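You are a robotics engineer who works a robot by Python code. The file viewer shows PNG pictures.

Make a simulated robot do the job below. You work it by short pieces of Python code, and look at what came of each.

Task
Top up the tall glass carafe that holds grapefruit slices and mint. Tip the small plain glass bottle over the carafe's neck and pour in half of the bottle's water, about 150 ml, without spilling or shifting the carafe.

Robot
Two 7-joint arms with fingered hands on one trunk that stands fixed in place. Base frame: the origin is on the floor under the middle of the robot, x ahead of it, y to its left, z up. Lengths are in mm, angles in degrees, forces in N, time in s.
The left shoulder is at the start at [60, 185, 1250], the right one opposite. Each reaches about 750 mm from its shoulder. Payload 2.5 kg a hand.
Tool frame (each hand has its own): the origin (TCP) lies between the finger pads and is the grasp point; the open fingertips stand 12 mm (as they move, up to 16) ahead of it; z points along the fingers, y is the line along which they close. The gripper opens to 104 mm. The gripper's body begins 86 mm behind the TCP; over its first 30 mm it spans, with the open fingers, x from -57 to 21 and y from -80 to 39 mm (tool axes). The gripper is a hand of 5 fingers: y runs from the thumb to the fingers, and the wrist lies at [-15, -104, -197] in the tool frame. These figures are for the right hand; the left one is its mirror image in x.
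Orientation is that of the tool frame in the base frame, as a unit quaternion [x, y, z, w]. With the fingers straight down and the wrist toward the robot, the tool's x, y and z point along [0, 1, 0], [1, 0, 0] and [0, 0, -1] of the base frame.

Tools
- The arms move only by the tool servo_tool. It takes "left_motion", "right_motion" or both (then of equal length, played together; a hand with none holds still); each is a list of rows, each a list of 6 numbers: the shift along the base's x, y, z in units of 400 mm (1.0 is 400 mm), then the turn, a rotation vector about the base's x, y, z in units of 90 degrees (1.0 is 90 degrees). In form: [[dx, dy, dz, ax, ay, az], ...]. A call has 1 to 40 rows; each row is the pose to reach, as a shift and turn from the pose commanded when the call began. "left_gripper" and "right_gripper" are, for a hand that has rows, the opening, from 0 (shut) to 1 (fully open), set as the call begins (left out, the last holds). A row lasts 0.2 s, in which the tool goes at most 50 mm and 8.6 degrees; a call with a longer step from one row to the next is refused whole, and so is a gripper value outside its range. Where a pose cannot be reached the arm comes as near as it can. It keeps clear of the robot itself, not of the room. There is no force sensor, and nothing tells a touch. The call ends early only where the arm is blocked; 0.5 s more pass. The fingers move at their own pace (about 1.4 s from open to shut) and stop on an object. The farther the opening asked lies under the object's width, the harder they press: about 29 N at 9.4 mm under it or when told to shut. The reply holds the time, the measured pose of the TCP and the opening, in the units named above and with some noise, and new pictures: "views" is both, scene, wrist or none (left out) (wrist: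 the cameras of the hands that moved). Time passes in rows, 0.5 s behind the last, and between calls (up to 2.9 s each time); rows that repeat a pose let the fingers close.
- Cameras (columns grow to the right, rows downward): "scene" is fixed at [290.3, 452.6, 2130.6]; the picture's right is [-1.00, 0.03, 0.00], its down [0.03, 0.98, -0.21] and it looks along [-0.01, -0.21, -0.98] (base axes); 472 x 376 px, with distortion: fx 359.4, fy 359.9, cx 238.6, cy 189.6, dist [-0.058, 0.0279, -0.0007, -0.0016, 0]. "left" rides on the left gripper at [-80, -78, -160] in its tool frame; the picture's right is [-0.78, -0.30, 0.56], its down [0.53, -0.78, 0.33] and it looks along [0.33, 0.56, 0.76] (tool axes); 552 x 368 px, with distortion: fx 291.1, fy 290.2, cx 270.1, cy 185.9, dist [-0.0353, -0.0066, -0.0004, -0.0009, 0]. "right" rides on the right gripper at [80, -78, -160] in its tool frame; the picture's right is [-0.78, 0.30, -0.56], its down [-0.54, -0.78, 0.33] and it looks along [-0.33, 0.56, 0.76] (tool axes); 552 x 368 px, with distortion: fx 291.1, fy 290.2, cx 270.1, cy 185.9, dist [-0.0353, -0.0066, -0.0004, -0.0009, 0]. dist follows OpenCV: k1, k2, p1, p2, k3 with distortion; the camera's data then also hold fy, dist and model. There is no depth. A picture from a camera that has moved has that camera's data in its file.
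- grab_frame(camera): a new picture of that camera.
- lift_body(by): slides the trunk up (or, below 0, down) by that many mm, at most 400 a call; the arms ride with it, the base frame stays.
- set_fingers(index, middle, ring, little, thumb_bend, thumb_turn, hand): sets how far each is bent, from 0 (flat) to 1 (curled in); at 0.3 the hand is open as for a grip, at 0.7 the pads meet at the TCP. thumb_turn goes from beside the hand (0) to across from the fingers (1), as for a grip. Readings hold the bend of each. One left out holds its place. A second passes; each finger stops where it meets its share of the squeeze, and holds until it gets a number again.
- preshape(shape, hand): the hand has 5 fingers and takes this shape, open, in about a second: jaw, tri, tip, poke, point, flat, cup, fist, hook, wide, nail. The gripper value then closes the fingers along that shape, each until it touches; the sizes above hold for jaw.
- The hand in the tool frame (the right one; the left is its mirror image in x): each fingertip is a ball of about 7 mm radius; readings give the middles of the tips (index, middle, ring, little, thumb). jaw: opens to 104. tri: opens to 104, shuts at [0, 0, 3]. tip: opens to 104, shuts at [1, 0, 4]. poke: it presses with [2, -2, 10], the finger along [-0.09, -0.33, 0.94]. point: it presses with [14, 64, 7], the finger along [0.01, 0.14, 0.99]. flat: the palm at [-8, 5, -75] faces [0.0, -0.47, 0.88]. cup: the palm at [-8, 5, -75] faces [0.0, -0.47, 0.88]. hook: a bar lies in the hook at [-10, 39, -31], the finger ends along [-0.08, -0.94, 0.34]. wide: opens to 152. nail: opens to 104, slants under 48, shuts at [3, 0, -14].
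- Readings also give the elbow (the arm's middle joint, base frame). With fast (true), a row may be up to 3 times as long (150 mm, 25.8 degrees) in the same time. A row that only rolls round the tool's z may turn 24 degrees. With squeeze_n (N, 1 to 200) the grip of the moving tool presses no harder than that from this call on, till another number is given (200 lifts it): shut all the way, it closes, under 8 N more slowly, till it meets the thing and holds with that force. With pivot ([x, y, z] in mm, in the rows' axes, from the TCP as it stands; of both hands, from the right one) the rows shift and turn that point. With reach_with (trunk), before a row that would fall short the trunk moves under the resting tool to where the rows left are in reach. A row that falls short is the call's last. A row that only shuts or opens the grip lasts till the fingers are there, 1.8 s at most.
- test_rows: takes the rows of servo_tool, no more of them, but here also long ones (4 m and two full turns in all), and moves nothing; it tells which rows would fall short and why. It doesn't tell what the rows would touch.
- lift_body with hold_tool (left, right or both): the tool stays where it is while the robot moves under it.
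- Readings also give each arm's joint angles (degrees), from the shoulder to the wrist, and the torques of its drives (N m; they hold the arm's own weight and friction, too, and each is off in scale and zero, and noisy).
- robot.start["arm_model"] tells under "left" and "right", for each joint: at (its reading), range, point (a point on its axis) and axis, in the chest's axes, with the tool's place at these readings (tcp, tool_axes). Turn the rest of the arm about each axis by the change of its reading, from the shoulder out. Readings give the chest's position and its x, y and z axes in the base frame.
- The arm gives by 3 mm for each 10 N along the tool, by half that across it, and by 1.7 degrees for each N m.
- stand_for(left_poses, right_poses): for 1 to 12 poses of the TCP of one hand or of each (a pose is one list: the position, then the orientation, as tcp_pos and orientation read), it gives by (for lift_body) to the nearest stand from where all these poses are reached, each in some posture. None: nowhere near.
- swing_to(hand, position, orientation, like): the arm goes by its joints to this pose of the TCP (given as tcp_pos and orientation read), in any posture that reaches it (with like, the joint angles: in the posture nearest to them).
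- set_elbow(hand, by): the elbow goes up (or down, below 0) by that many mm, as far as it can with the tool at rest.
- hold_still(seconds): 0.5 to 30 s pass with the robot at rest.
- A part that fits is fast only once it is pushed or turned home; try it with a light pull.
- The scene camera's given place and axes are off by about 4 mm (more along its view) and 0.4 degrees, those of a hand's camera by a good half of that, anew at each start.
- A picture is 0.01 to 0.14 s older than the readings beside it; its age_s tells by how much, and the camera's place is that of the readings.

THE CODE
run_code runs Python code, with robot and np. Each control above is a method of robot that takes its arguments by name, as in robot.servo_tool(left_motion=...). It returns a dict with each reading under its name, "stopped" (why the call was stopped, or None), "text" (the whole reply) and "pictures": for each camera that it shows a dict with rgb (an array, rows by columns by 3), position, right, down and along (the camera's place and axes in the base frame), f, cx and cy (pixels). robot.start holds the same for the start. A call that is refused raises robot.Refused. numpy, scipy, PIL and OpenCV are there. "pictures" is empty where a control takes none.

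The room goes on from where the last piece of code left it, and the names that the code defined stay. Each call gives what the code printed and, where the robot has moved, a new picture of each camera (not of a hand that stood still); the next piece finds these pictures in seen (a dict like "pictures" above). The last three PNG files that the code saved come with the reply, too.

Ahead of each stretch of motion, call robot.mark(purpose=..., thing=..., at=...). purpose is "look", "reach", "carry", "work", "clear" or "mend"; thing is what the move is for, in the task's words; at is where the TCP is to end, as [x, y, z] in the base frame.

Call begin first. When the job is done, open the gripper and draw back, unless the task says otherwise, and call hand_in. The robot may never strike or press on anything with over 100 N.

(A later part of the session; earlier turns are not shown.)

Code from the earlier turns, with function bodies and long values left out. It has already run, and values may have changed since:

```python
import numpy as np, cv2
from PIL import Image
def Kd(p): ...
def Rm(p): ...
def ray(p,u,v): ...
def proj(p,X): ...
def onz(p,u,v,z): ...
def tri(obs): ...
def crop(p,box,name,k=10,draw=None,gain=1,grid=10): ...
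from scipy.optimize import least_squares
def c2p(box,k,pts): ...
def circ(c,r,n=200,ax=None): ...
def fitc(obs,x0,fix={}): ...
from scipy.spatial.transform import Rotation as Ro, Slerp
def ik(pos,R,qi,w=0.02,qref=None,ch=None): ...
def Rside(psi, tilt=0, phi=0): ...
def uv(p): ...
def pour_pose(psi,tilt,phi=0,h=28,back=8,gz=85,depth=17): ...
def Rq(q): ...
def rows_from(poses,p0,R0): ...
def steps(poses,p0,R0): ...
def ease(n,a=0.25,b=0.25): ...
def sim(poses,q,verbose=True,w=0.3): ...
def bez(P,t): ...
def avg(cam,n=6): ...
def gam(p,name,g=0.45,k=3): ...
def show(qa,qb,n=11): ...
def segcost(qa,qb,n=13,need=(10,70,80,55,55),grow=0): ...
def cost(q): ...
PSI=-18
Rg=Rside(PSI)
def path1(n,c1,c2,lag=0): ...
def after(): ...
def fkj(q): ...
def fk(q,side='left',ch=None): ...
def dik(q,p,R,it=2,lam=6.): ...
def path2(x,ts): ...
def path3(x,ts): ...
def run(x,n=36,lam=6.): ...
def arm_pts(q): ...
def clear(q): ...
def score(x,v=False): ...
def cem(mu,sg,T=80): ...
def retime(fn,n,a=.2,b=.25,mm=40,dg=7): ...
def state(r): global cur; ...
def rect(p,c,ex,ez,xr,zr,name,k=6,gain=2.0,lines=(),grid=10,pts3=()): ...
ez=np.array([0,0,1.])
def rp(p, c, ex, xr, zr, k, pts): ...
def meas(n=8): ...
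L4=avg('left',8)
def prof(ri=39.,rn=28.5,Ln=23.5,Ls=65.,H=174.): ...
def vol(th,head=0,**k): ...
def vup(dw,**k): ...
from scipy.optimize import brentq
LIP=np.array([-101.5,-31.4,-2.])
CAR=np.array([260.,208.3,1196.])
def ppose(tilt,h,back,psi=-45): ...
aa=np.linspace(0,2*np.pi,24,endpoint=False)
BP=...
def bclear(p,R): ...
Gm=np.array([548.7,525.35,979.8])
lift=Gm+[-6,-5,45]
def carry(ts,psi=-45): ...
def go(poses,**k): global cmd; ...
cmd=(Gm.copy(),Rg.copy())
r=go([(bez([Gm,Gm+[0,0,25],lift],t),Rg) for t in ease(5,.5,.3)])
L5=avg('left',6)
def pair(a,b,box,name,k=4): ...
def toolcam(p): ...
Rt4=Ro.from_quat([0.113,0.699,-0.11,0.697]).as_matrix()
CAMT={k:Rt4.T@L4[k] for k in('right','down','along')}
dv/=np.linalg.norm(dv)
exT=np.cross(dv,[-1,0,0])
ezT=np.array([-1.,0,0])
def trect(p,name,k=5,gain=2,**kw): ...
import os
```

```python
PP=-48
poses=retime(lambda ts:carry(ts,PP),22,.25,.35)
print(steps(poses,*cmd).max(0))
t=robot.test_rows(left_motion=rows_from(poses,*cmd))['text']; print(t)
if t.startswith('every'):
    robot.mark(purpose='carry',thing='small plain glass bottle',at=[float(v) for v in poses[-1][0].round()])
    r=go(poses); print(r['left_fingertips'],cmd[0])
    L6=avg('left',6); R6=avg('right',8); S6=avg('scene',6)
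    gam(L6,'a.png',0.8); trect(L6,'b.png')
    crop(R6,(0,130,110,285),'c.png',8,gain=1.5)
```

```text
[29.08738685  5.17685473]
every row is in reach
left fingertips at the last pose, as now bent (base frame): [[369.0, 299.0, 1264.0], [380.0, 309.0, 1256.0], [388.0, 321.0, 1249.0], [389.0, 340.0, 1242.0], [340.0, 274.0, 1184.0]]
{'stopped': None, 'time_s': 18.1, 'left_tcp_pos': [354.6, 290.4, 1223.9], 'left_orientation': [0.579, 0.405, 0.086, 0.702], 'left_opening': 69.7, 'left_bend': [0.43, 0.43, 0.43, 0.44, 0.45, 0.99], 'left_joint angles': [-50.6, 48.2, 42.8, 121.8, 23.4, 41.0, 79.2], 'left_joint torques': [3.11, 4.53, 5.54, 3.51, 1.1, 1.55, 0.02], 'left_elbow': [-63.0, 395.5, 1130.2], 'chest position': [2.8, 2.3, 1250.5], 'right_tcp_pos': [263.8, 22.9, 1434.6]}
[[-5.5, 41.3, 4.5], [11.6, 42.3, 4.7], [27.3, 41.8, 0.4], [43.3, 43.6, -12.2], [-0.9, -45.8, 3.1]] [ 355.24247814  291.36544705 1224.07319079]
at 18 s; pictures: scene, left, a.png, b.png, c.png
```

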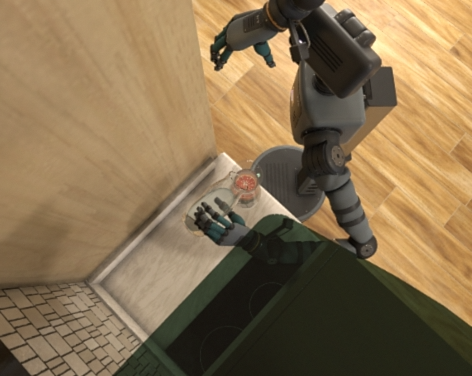

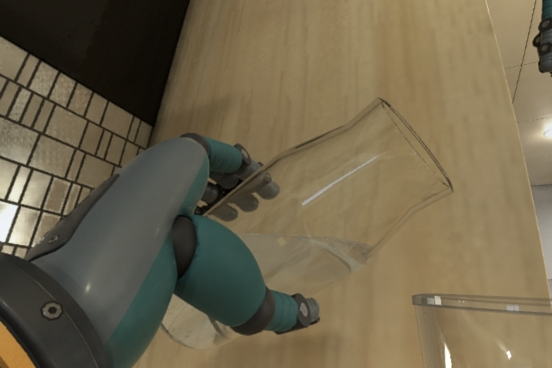

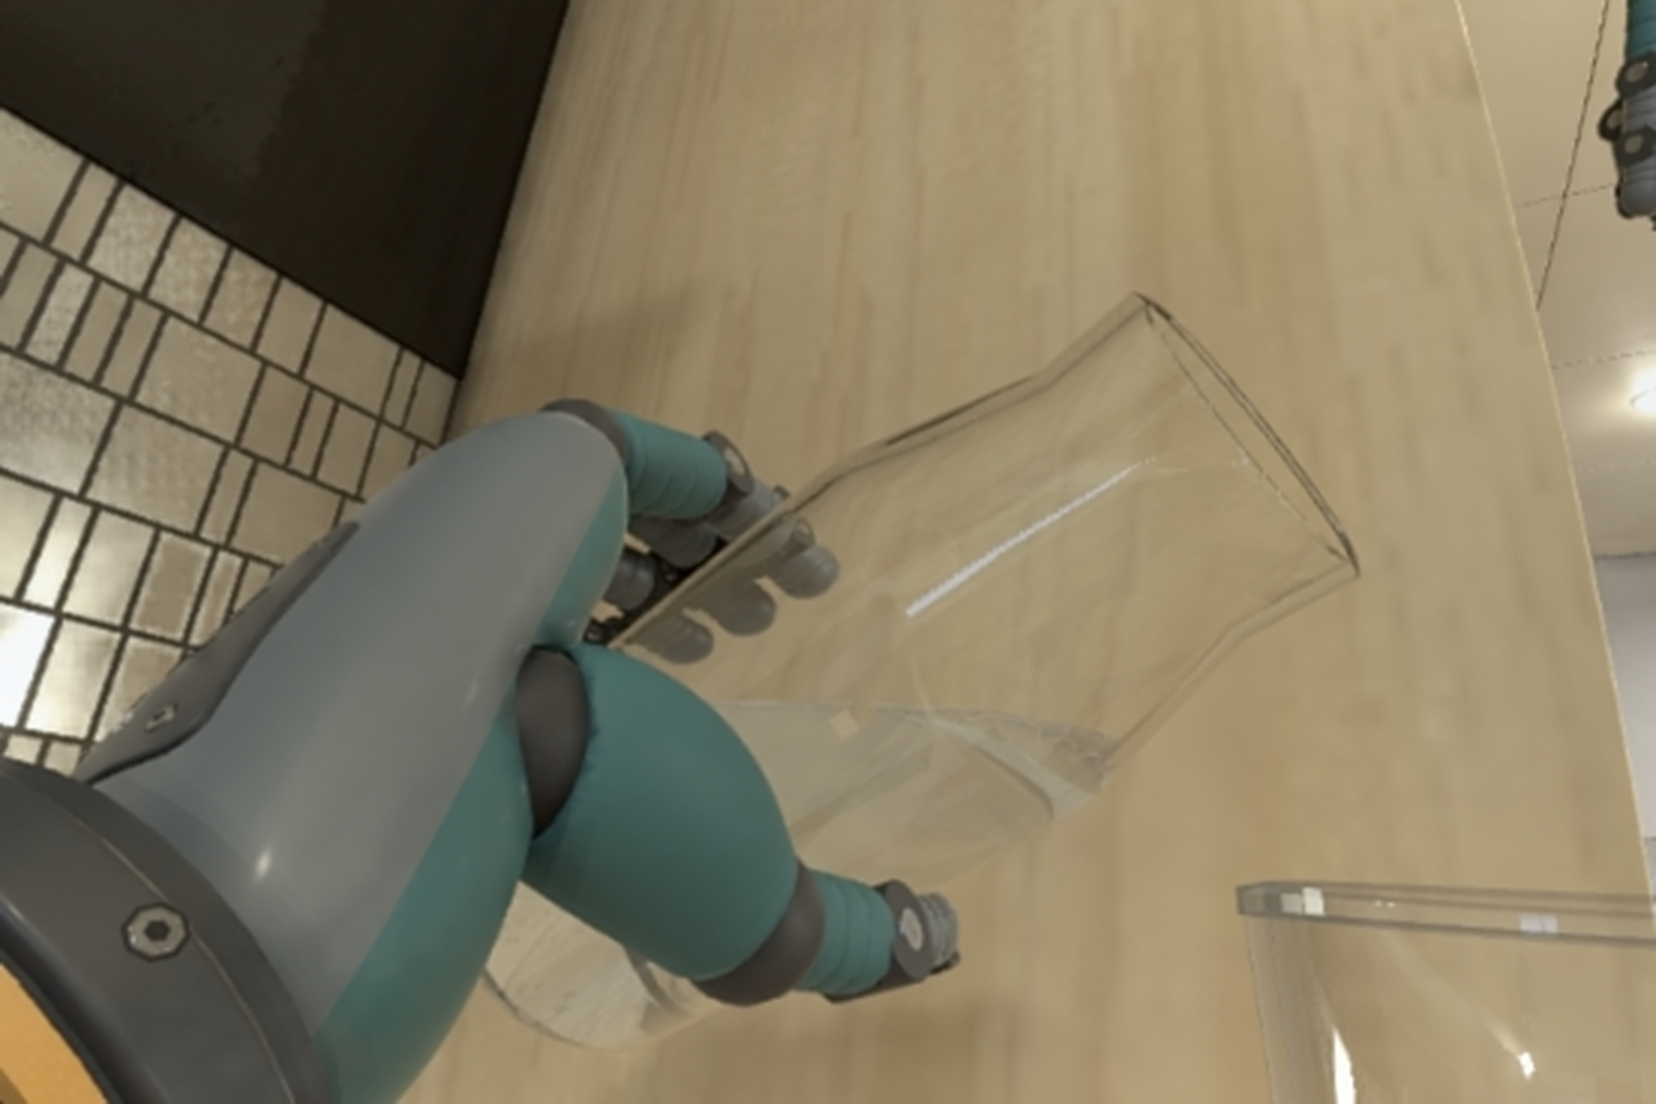

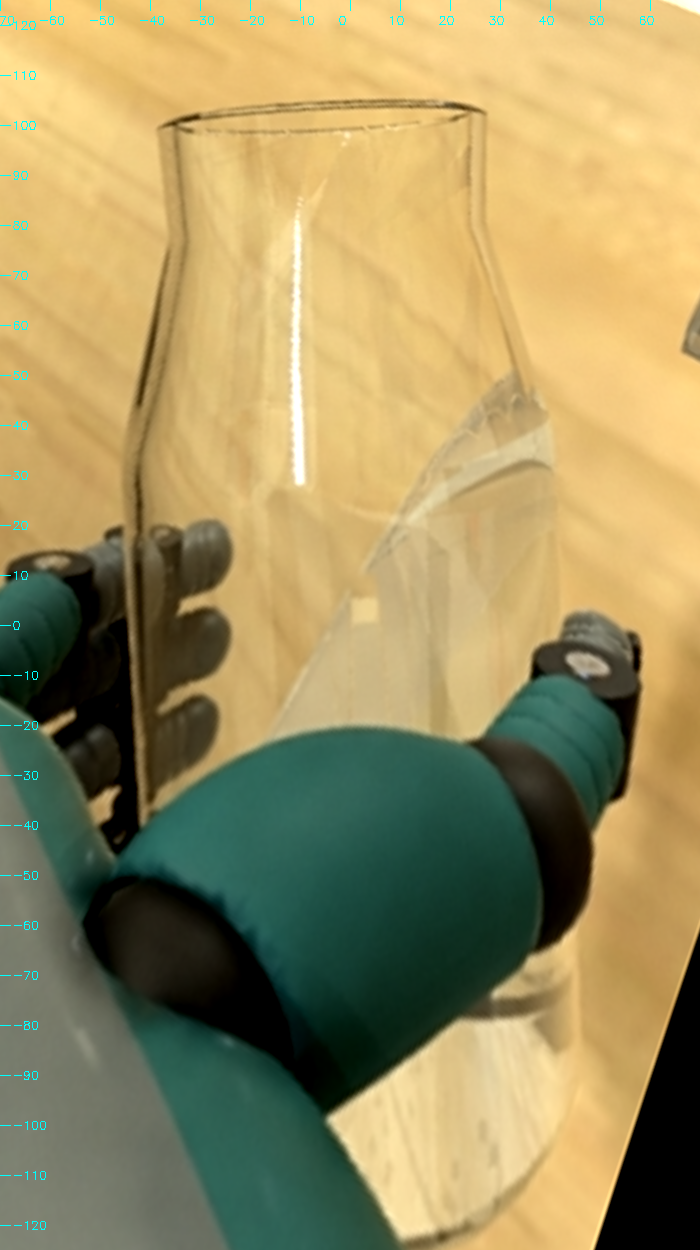

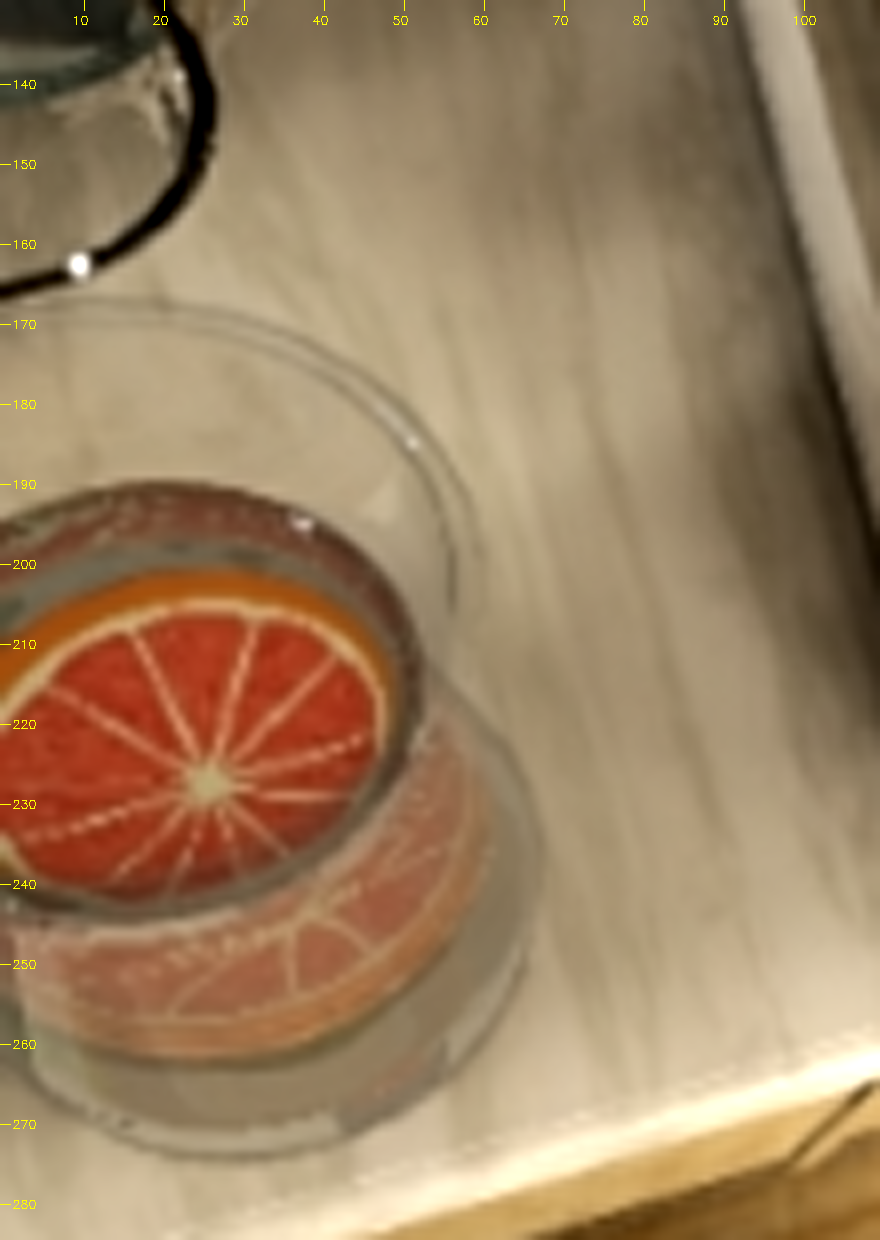

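```python
rect(toolcam(L6),[0,0,-2],exT,ezT,(-55,55),(20,115),'a.png',k=12,gain=3)
rect(toolcam(L4),[0,0,-2],exT,ezT,(-55,55),(20,115),'b.png',k=12,gain=2)
b=np.radians(PP); dP=np.array([np.sin(b),-np.cos(b),0]); nP=np.array([np.cos(b),np.sin(b),0])
print(L6['position'],(L6['position']-CAR)@np.c_[dP,nP,ez])
rect(L6,[CAR[0],CAR[1],0],dP,ez,(-150,60),(1140,1320),'c.png',k=6,gain=2.5,pts3=[(circ(CAR,44,90),(0,0,255))])
```

```text
[ 166.7  337.6 1191.6] [ -17.18317519 -158.51851151   -4.4       ]
at 18 s; pictures: a.png, b.png, c.png
```

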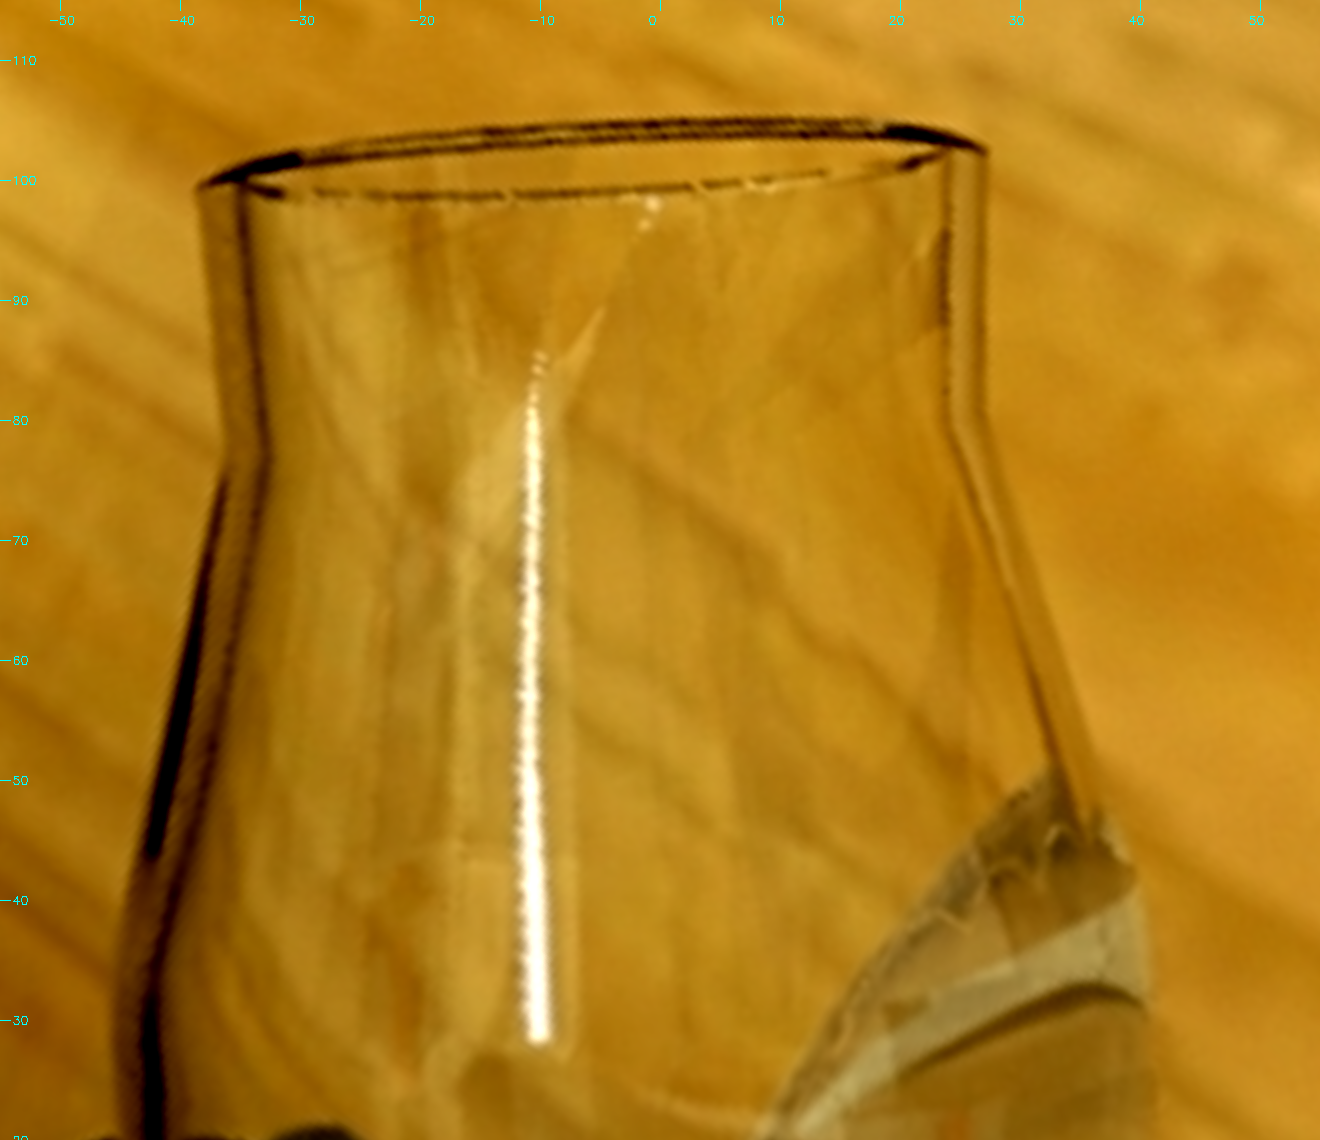

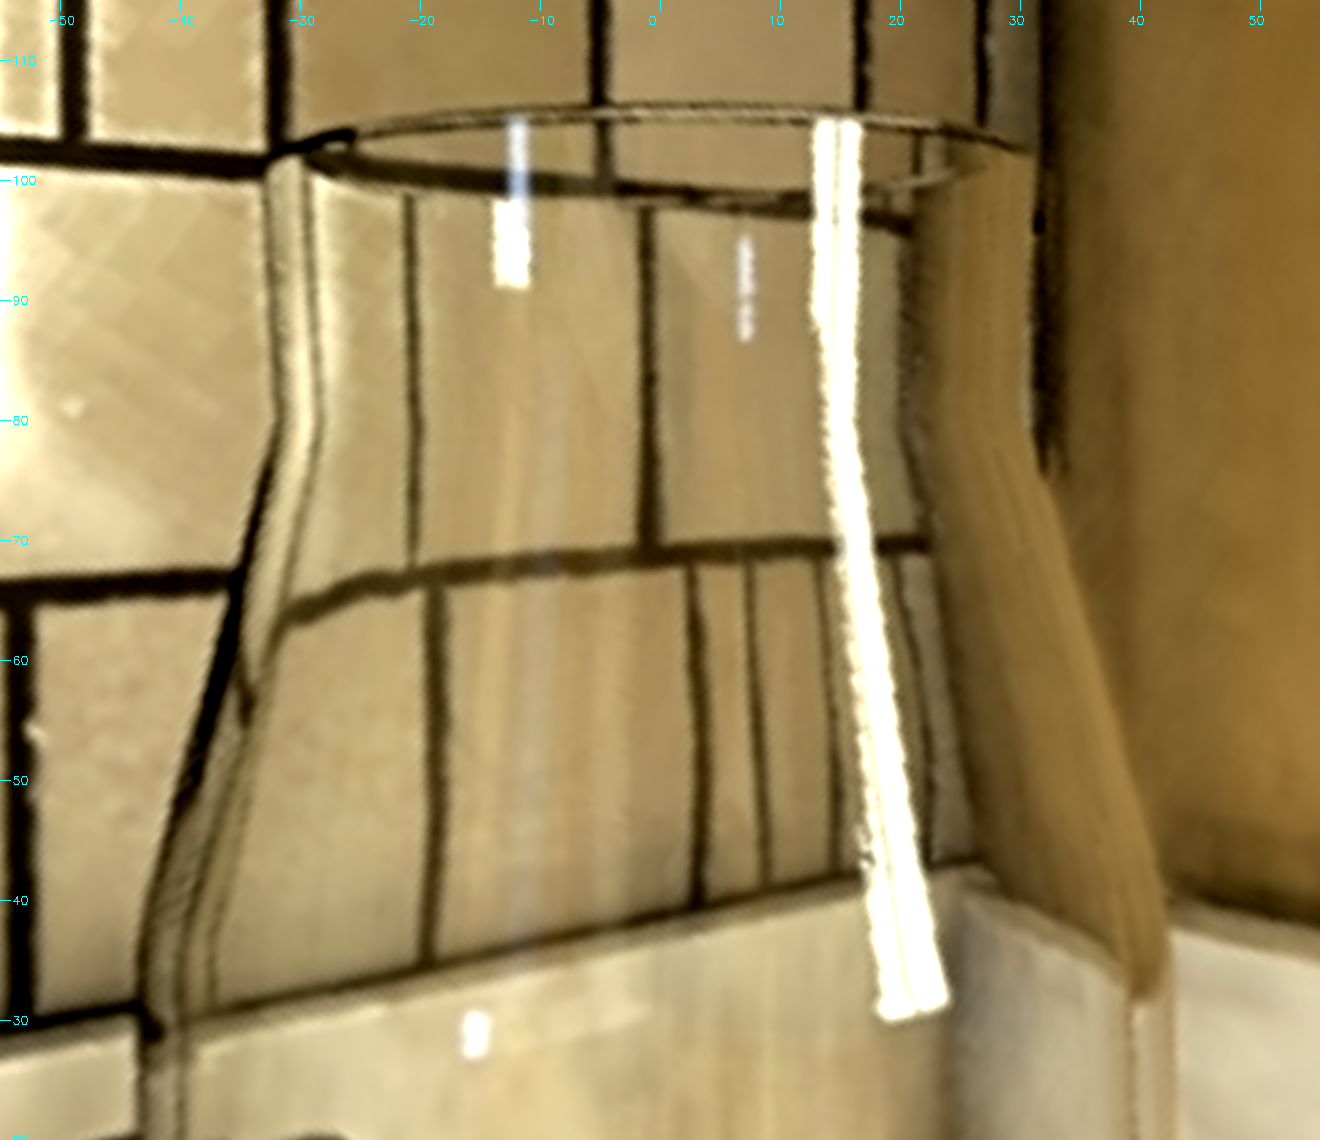

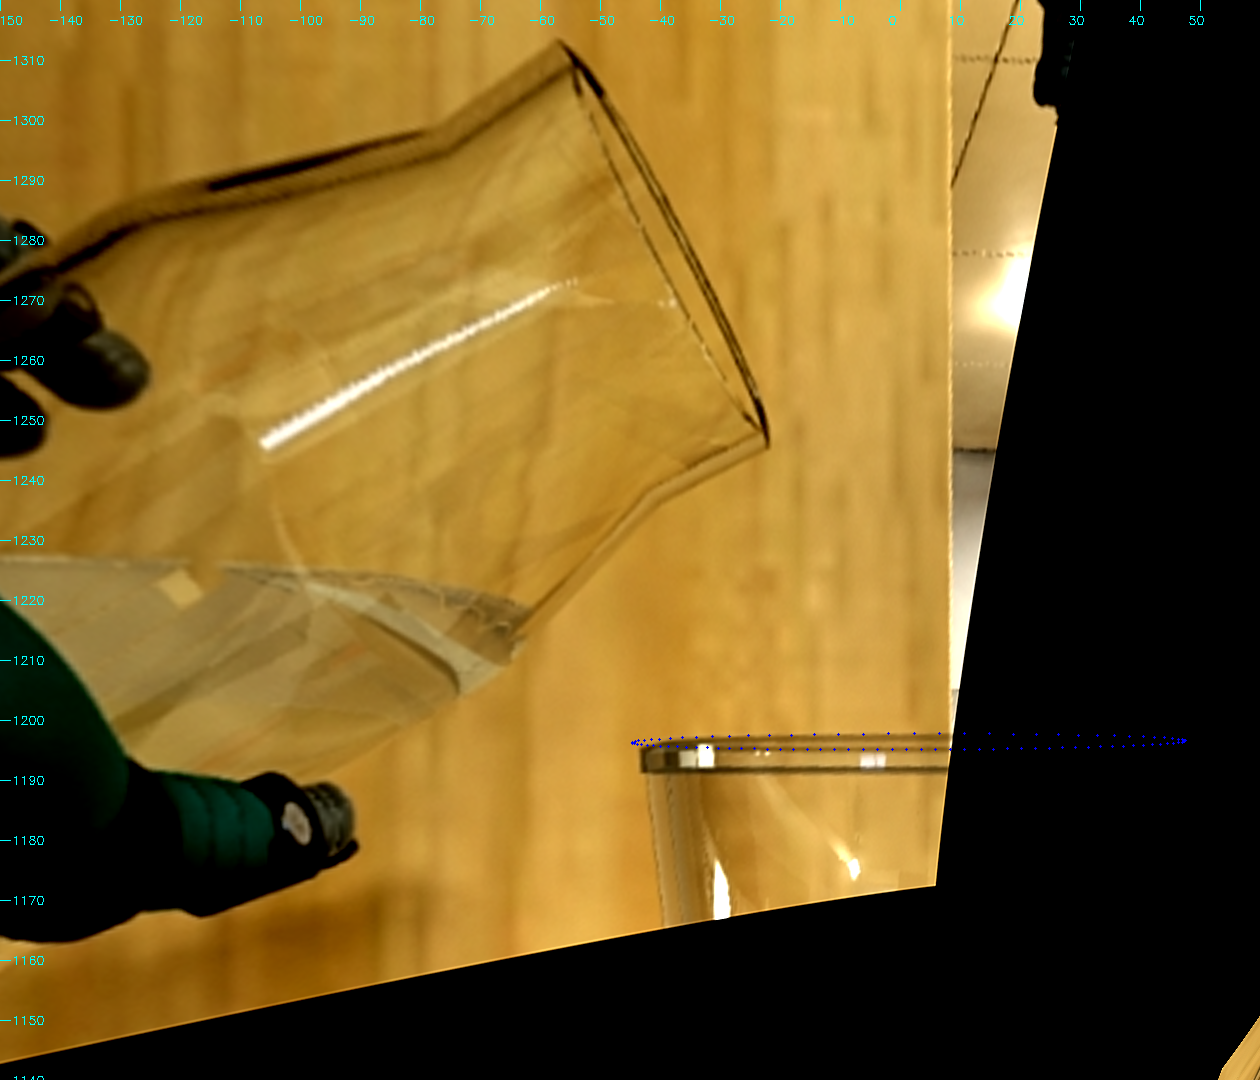

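```python
rect(toolcam(L6),[0,0,-2],exT,ezT,(-55,55),(-130,30),'a.png',k=8,gain=3)
rect(toolcam(L4),[0,0,-2],exT,ezT,(-55,55),(-130,30),'b.png',k=8,gain=2.5)
crop(S6,(175,155,275,250),'c.png',11,gain=1.5)
for V0,k in ((291,dict(rn=28.7)),(301,dict(rn=28.7,H=176))):
  for hd in(-30,-31,-32): print(V0,hd,round(brentq(lambda t:vol(t,hd,**k)-V0,30,89),2))
Rt=Rq(cur['left_orientation']); print('tool tilt',np.degrees(np.arccos(-Rt[2,0])), 'cam-based',np.degrees(np.arccos(-(Rm(L6).T@Rm(toolcam(L6)))[2,0])))
```

```text
291 -30 60.82
291 -31 60.31
291 -32 59.8
301 -30 60.78
301 -31 60.28
301 -32 59.77
tool tilt 62.01226157878609 cam-based 62.12440199250527
at 18 s; pictures: a.png, b.png, c.png
```

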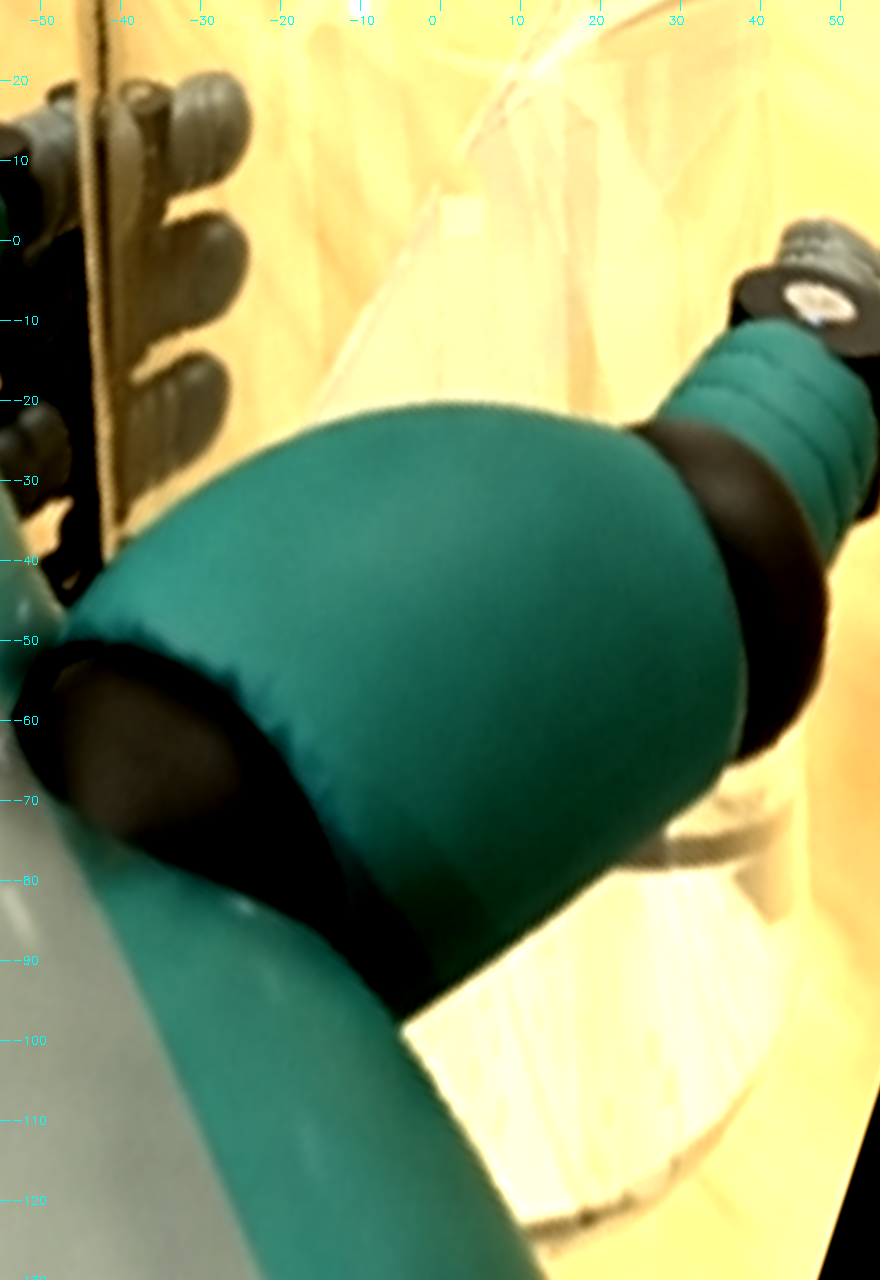

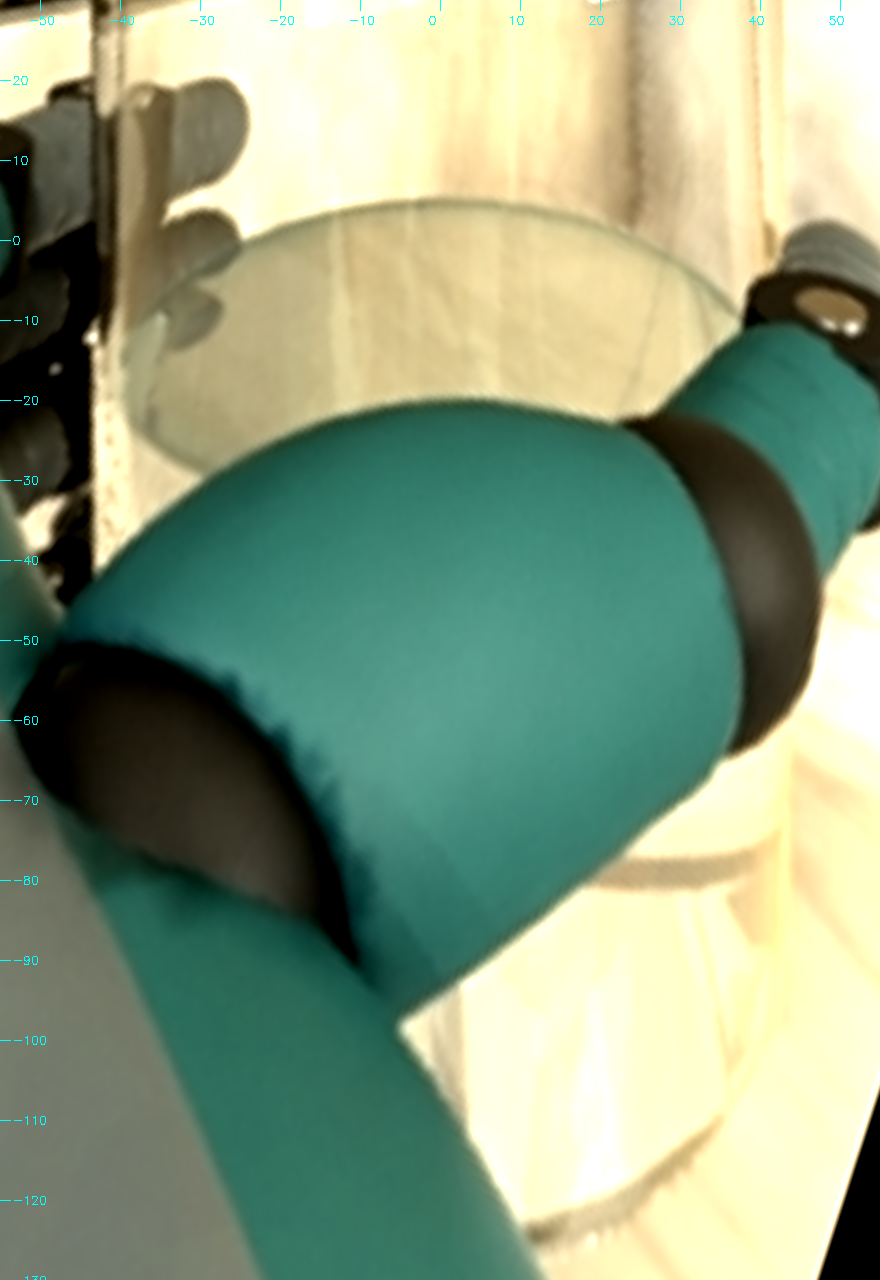

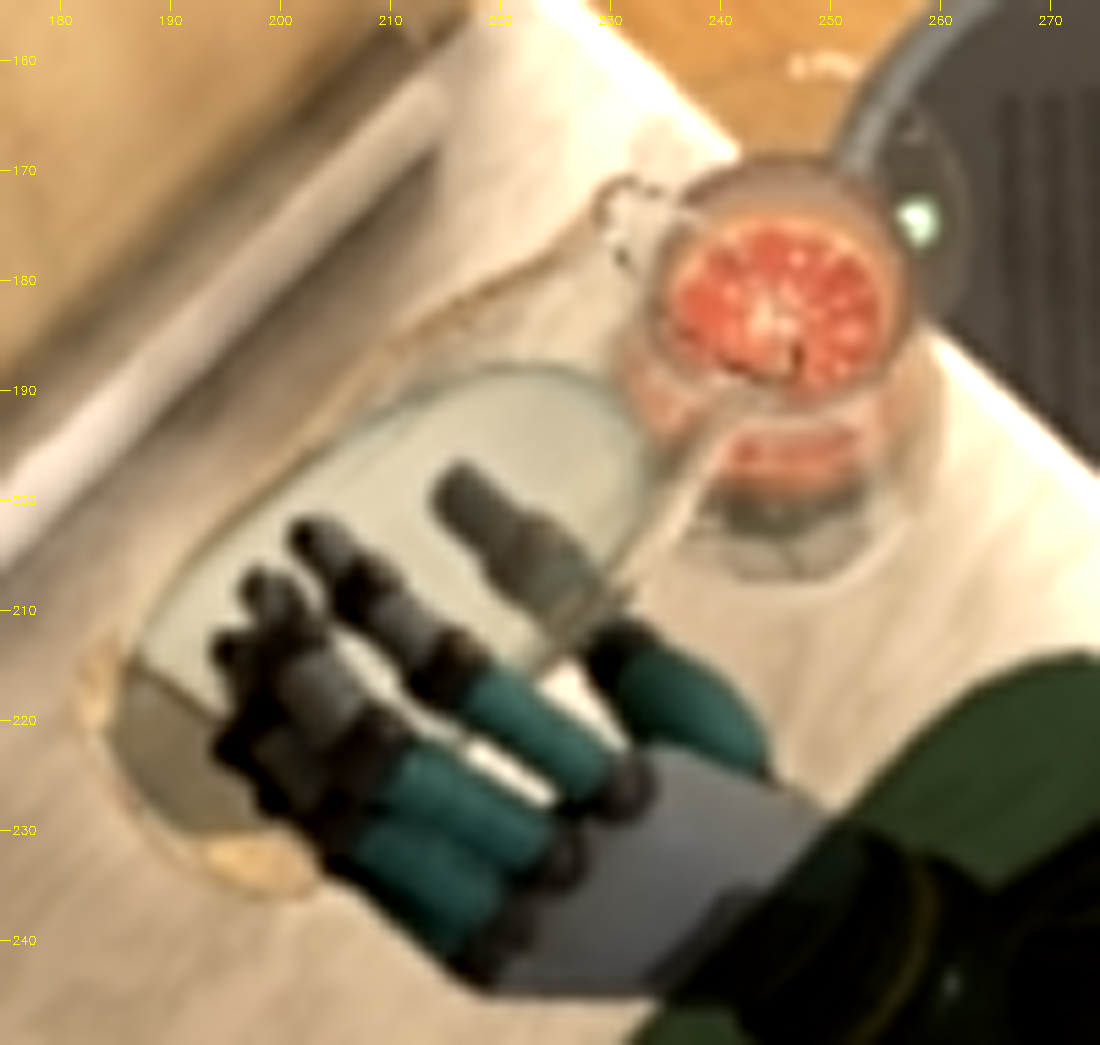

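```python
CT=np.array([-80,-78,-160.])
def tp(k,z1,pts,x0=-55): return np.array([np.array([0,0,-2.])+(x0+a/k)*exT+(z1-b/k)*ezT for a,b in pts])
def bframe(x):
    ax=np.array([1,np.tan(np.radians(x[3])),np.tan(np.radians(x[4]))]); ax/=np.linalg.norm(ax) # from mouth to base
    return np.array(x[:3]),ax
def sil_res(x,pr,pts):
    c,ax=bframe(x); rt,rn,rb,H=pr; out=[]
    t=np.linspace(100,330,2300)[:,None]
    for P in pts:
        r=(P-CT)/np.linalg.norm(P-CT); X=CT+t*r-c; d=X@ax; rho=np.linalg.norm(X-d[:,None]*ax,axis=1)
        f=rho-np.interp(d,[0,23,60,68,200],[rt,rn,rb-1.2,rb,rb]); g=np.maximum(-d,d-H)
        sd=np.where((f>0)&(g>0),np.hypot(f,g),np.maximum(f,g)); out.append(sd.min())
    return np.array(out)
p4=np.vstack([tp(12,115,[(268,160),(1035,154),(660,103),(400,117),(920,116),(275,420),(1030,420),(137,1000),(138,1130),(1172,1000),(1175,1130)]),tp(8,30,[(92,100),(92,500),(792,780),(790,900),(590,1245),(700,1165)])])
p6=np.vstack([tp(12,115,[(197,189),(988,154),(640,118),(400,136),(860,118),(222,430),(990,410),(114,1000),(117,1130),(1156,1000)]),tp(8,30,[(80,50),(88,280),(96,480),(810,780),(812,880),(560,1248),(700,1165)])])
r4=least_squares(lambda x:np.r_[sil_res(x[:5],x[5:],p4),(x[7]-42)*3,x[4]*1.0],[-102,0,-2,0,0,31.5,31,42,177],diff_step=1e-3,x_scale=1); print(r4.x.round(2),r4.fun.round(1))
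PR=r4.x[5:]
r6=least_squares(lambda x:sil_res(x,PR,p6),[-101,2,-8,-1,3],diff_step=1e-3); print(r6.x.round(2),r6.fun.round(1))
c6,a6=bframe(r6.x); print('bottle tilt',np.degrees(np.arccos(-(Rt@a6)[2])))
def bottle_pts(x,p,R,ds=(0,23,66,177)):
    c,ax=bframe(x); e1=np.cross(ax,[0,0,1]);e1/=np.linalg.norm(e1);e2=np.cross(ax,e1);a=np.linspace(0,2*np.pi,80)[:,None]
    return np.vstack([c+d*ax+np.interp(d,[0,23,66],PR[:3])*(np.cos(a)*e1+np.sin(a)*e2) for d in ds])@R.T+p
pt=np.array(cur['left_tcp_pos'])
crop(S6,(175,155,275,250),'a.png',11,gain=1.5,draw=[(bottle_pts(r6.x,pt,Rt),(0,0,255)),(circ(CAR,44,60),(0,255,0))])
crop(R6,(0,100,110,255),'b.png',8,gain=1.5,draw=[(bottle_pts(r6.x,pt,Rt,(0,)),(0,255,255)),(circ(CAR,44,120),(0,255,0))])
```

```text
[-1.0153e+02  7.3000e-01 -2.2200e+00 -4.6000e-01 -1.2000e-01  3.1480e+01
  3.0940e+01  4.1990e+01  1.8021e+02] [-0.1  0.1  0.  -0.   0.  -0.   0.   0.1 -0.1 -0.2 -0.1 -0.1  0.2  0.3
 -0.1  0.1 -0.1 -0.  -0.1]
[-100.93    2.99   -8.06   -1.75    2.95] [ 0.2  0.2  0.  -0.1 -0.  -0.2 -0.1  0.2 -0.1 -0.2 -0.5  0.1  0.5  0.4
  0.1 -0.  -0.2]
bottle tilt 60.30521551628608
at 18 s; pictures: a.png, b.png
```

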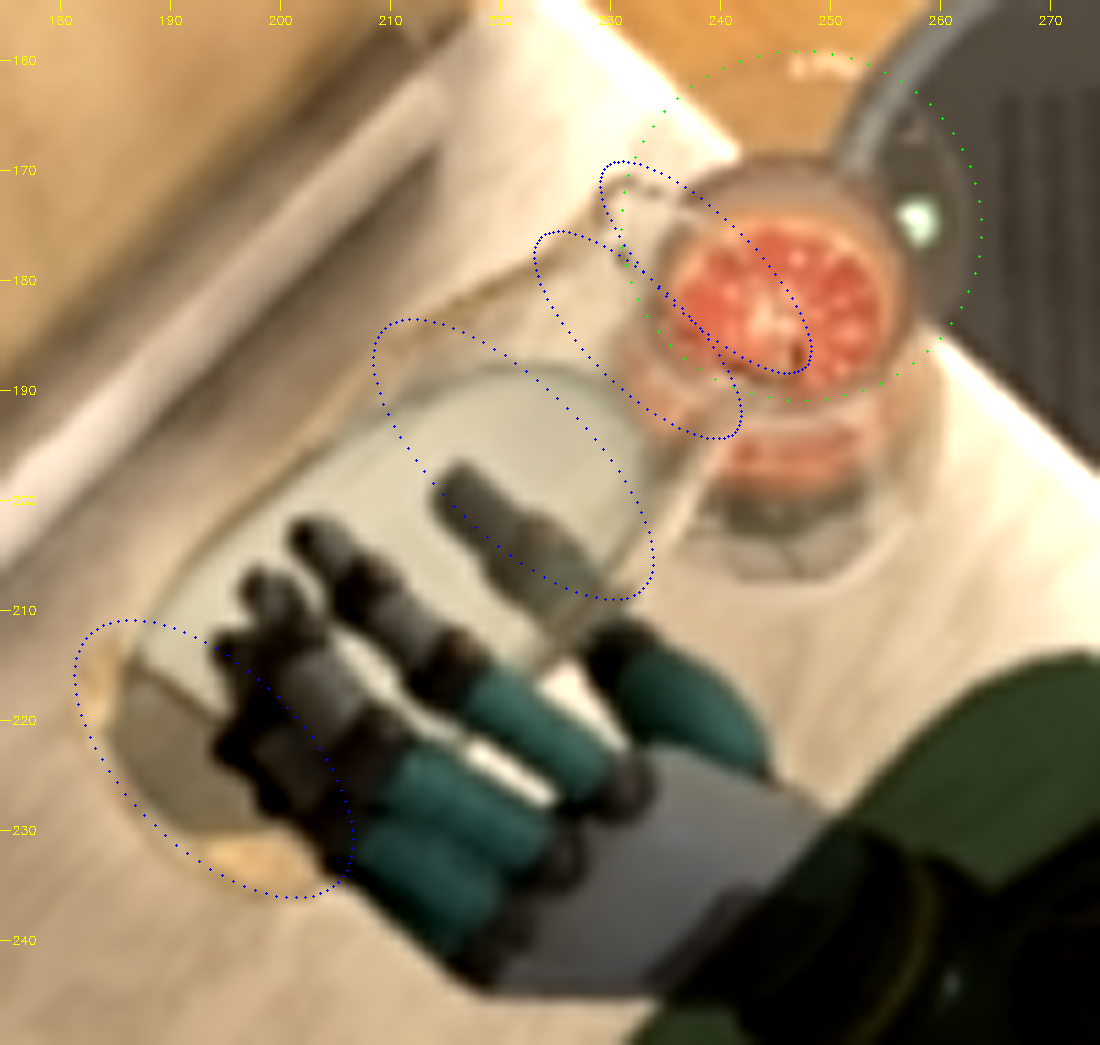

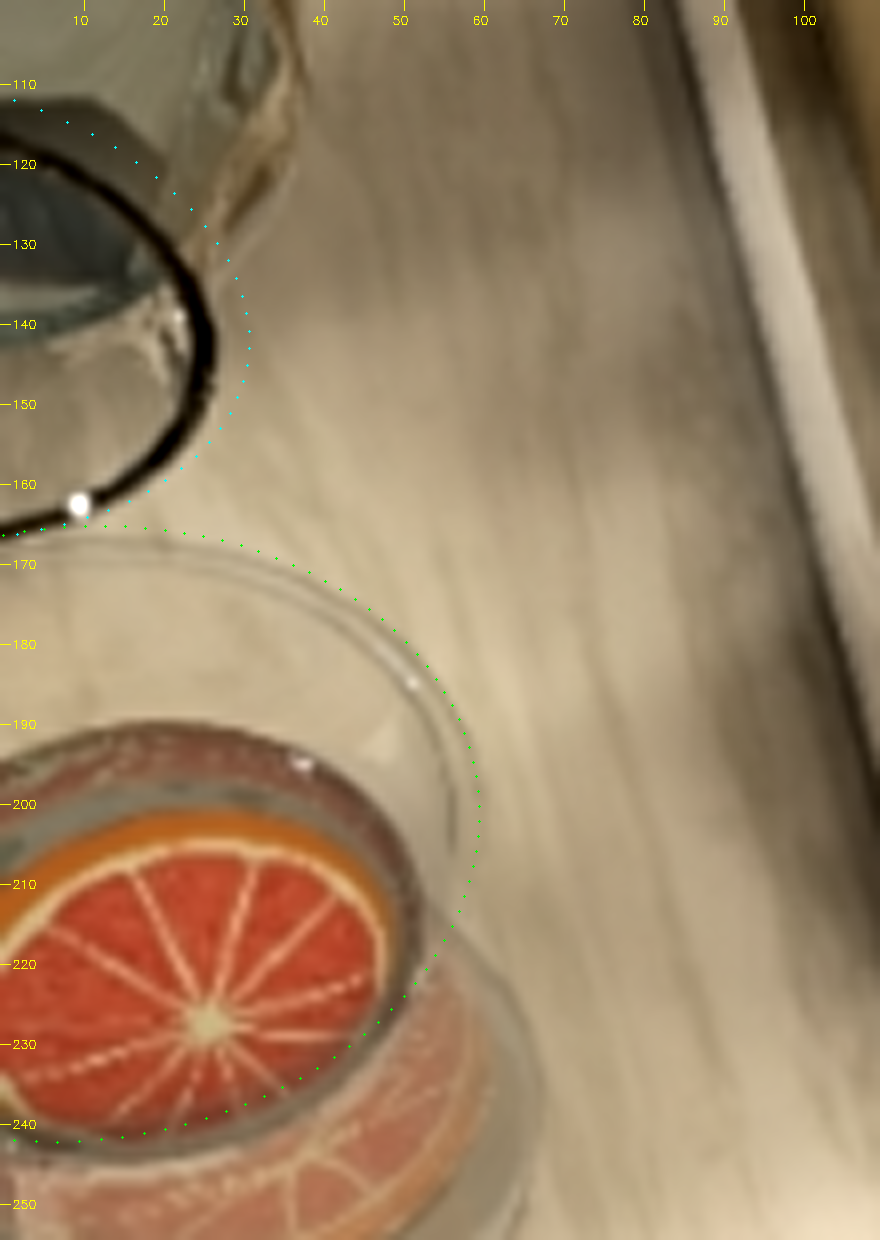

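```python
LIP=np.array([-101.9,-28.5,-9.5]); CAR=np.array([260.,208.3,1195.5])
lip0=cmd[0]+cmd[1]@LIP; print((lip0-CAR)@np.c_[dP,nP,ez])
def lpose(tilt,back,h,side=0):
    R=Rside(PP,tilt); return CAR+[0,0,h]-back*dP+side*nP-R@LIP,R
a0,s0,h0_=(lip0-CAR)@np.c_[dP,nP,ez]
tl=[63,65.3,68.2,71,73.4,75.4,77,78.2,79.1,79.9,80.6,81.3,81.9,82.4,82.7]
poses=[]
for t in tl:
    f=np.clip((t-62)/(77.5-62),0,1); g=np.clip((t-77.5)/8,0,1)
    poses.append(lpose(t,-a0+(13+a0)*f,h0_+(25-h0_)*f-3*g,s0*(1-f)))
BP=bottle_pts(r6.x,np.zeros(3),np.eye(3),list(range(0,72,3))+[100,140,180])
print(steps(poses,*cmd).max(0),[bclear(*p)[0].round() for p in poses])
t=robot.test_rows(left_motion=rows_from(poses,*cmd))['text']; print(t)
def snap(cam):
    f=robot.grab_frame(camera=cam); p=f['pictures'][cam]; p['t']=f.get('time_s'); p['text']=f['text']; return p
def prect(p,name,k=6,gain=2.5,**kw): rect(p,[CAR[0],CAR[1],0],dP,ez,(-150,40),(1150,1300),name,k=k,gain=gain,**kw)
if t.startswith('every'):
    robot.mark(purpose='work',thing="pour the bottle's water into the carafe",at=[float(v) for v in poses[-1][0].round()])
    r=go(poses,views='wrist'); print(r['left_fingertips'])
    F=[r['pictures']['left']]+[snap('left') for _ in range(2)]; R7=snap('right')
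    print([f.get('t') for f in F],F[-1]['text'])
    prect(F[0],'a.png'); prect(F[-1],'b.png'); crop(R7,(0,130,110,285),'c.png',8,gain=1.5)
```

```text
[-23.00828849  -7.5         51.24833664]
[1.97537899 2.9       ] [np.float64(28.0), np.float64(26.0), np.float64(23.0), np.float64(20.0), np.float64(18.0), np.float64(16.0), np.float64(14.0), np.float64(14.0), np.float64(14.0), np.float64(14.0), np.float64(14.0), np.float64(15.0), np.float64(15.0), np.float64(15.0), np.float64(15.0)]
every row is in reach
left fingertips at the last pose, as now bent (base frame): [[356.0, 276.0, 1276.0], [369.0, 288.0, 1274.0], [378.0, 302.0, 1272.0], [381.0, 321.0, 1271.0], [350.0, 273.0, 1188.0]]
{'stopped': None, 'time_s': 21.3, 'left_tcp_pos': [352.5, 280.9, 1234.4], 'left_orientation': [0.642, 0.297, 0.212, 0.674], 'left_opening': 69.3, 'left_bend': [0.44, 0.44, 0.44, 0.45, 0.45, 0.98], 'left_joint angles': [-42.2, 51.2, 39.5, 116.2, 16.4, 51.2, 69.9], 'left_joint torques': [3.52, 5.88, 5.68, 3.02, 1.46, 1.01, 0.06], 'left_elbow': [-36.8, 405.4, 1120.8], 'chest position': [3.0, 2.3, 1250.5], 'right_tcp_pos': [263.8, 22.8, 1434.6]}
[[-5.1, 40.4, 4.0], [12.3, 41.1, 3.6], [26.6, 41.1, 0.4], [42.7, 40.8, -12.3], [-2.9, -47.3, 2.6]]
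[None, None, None] taken
at 22 s; pictures: scene, left, a.png, b.png, c.png
```

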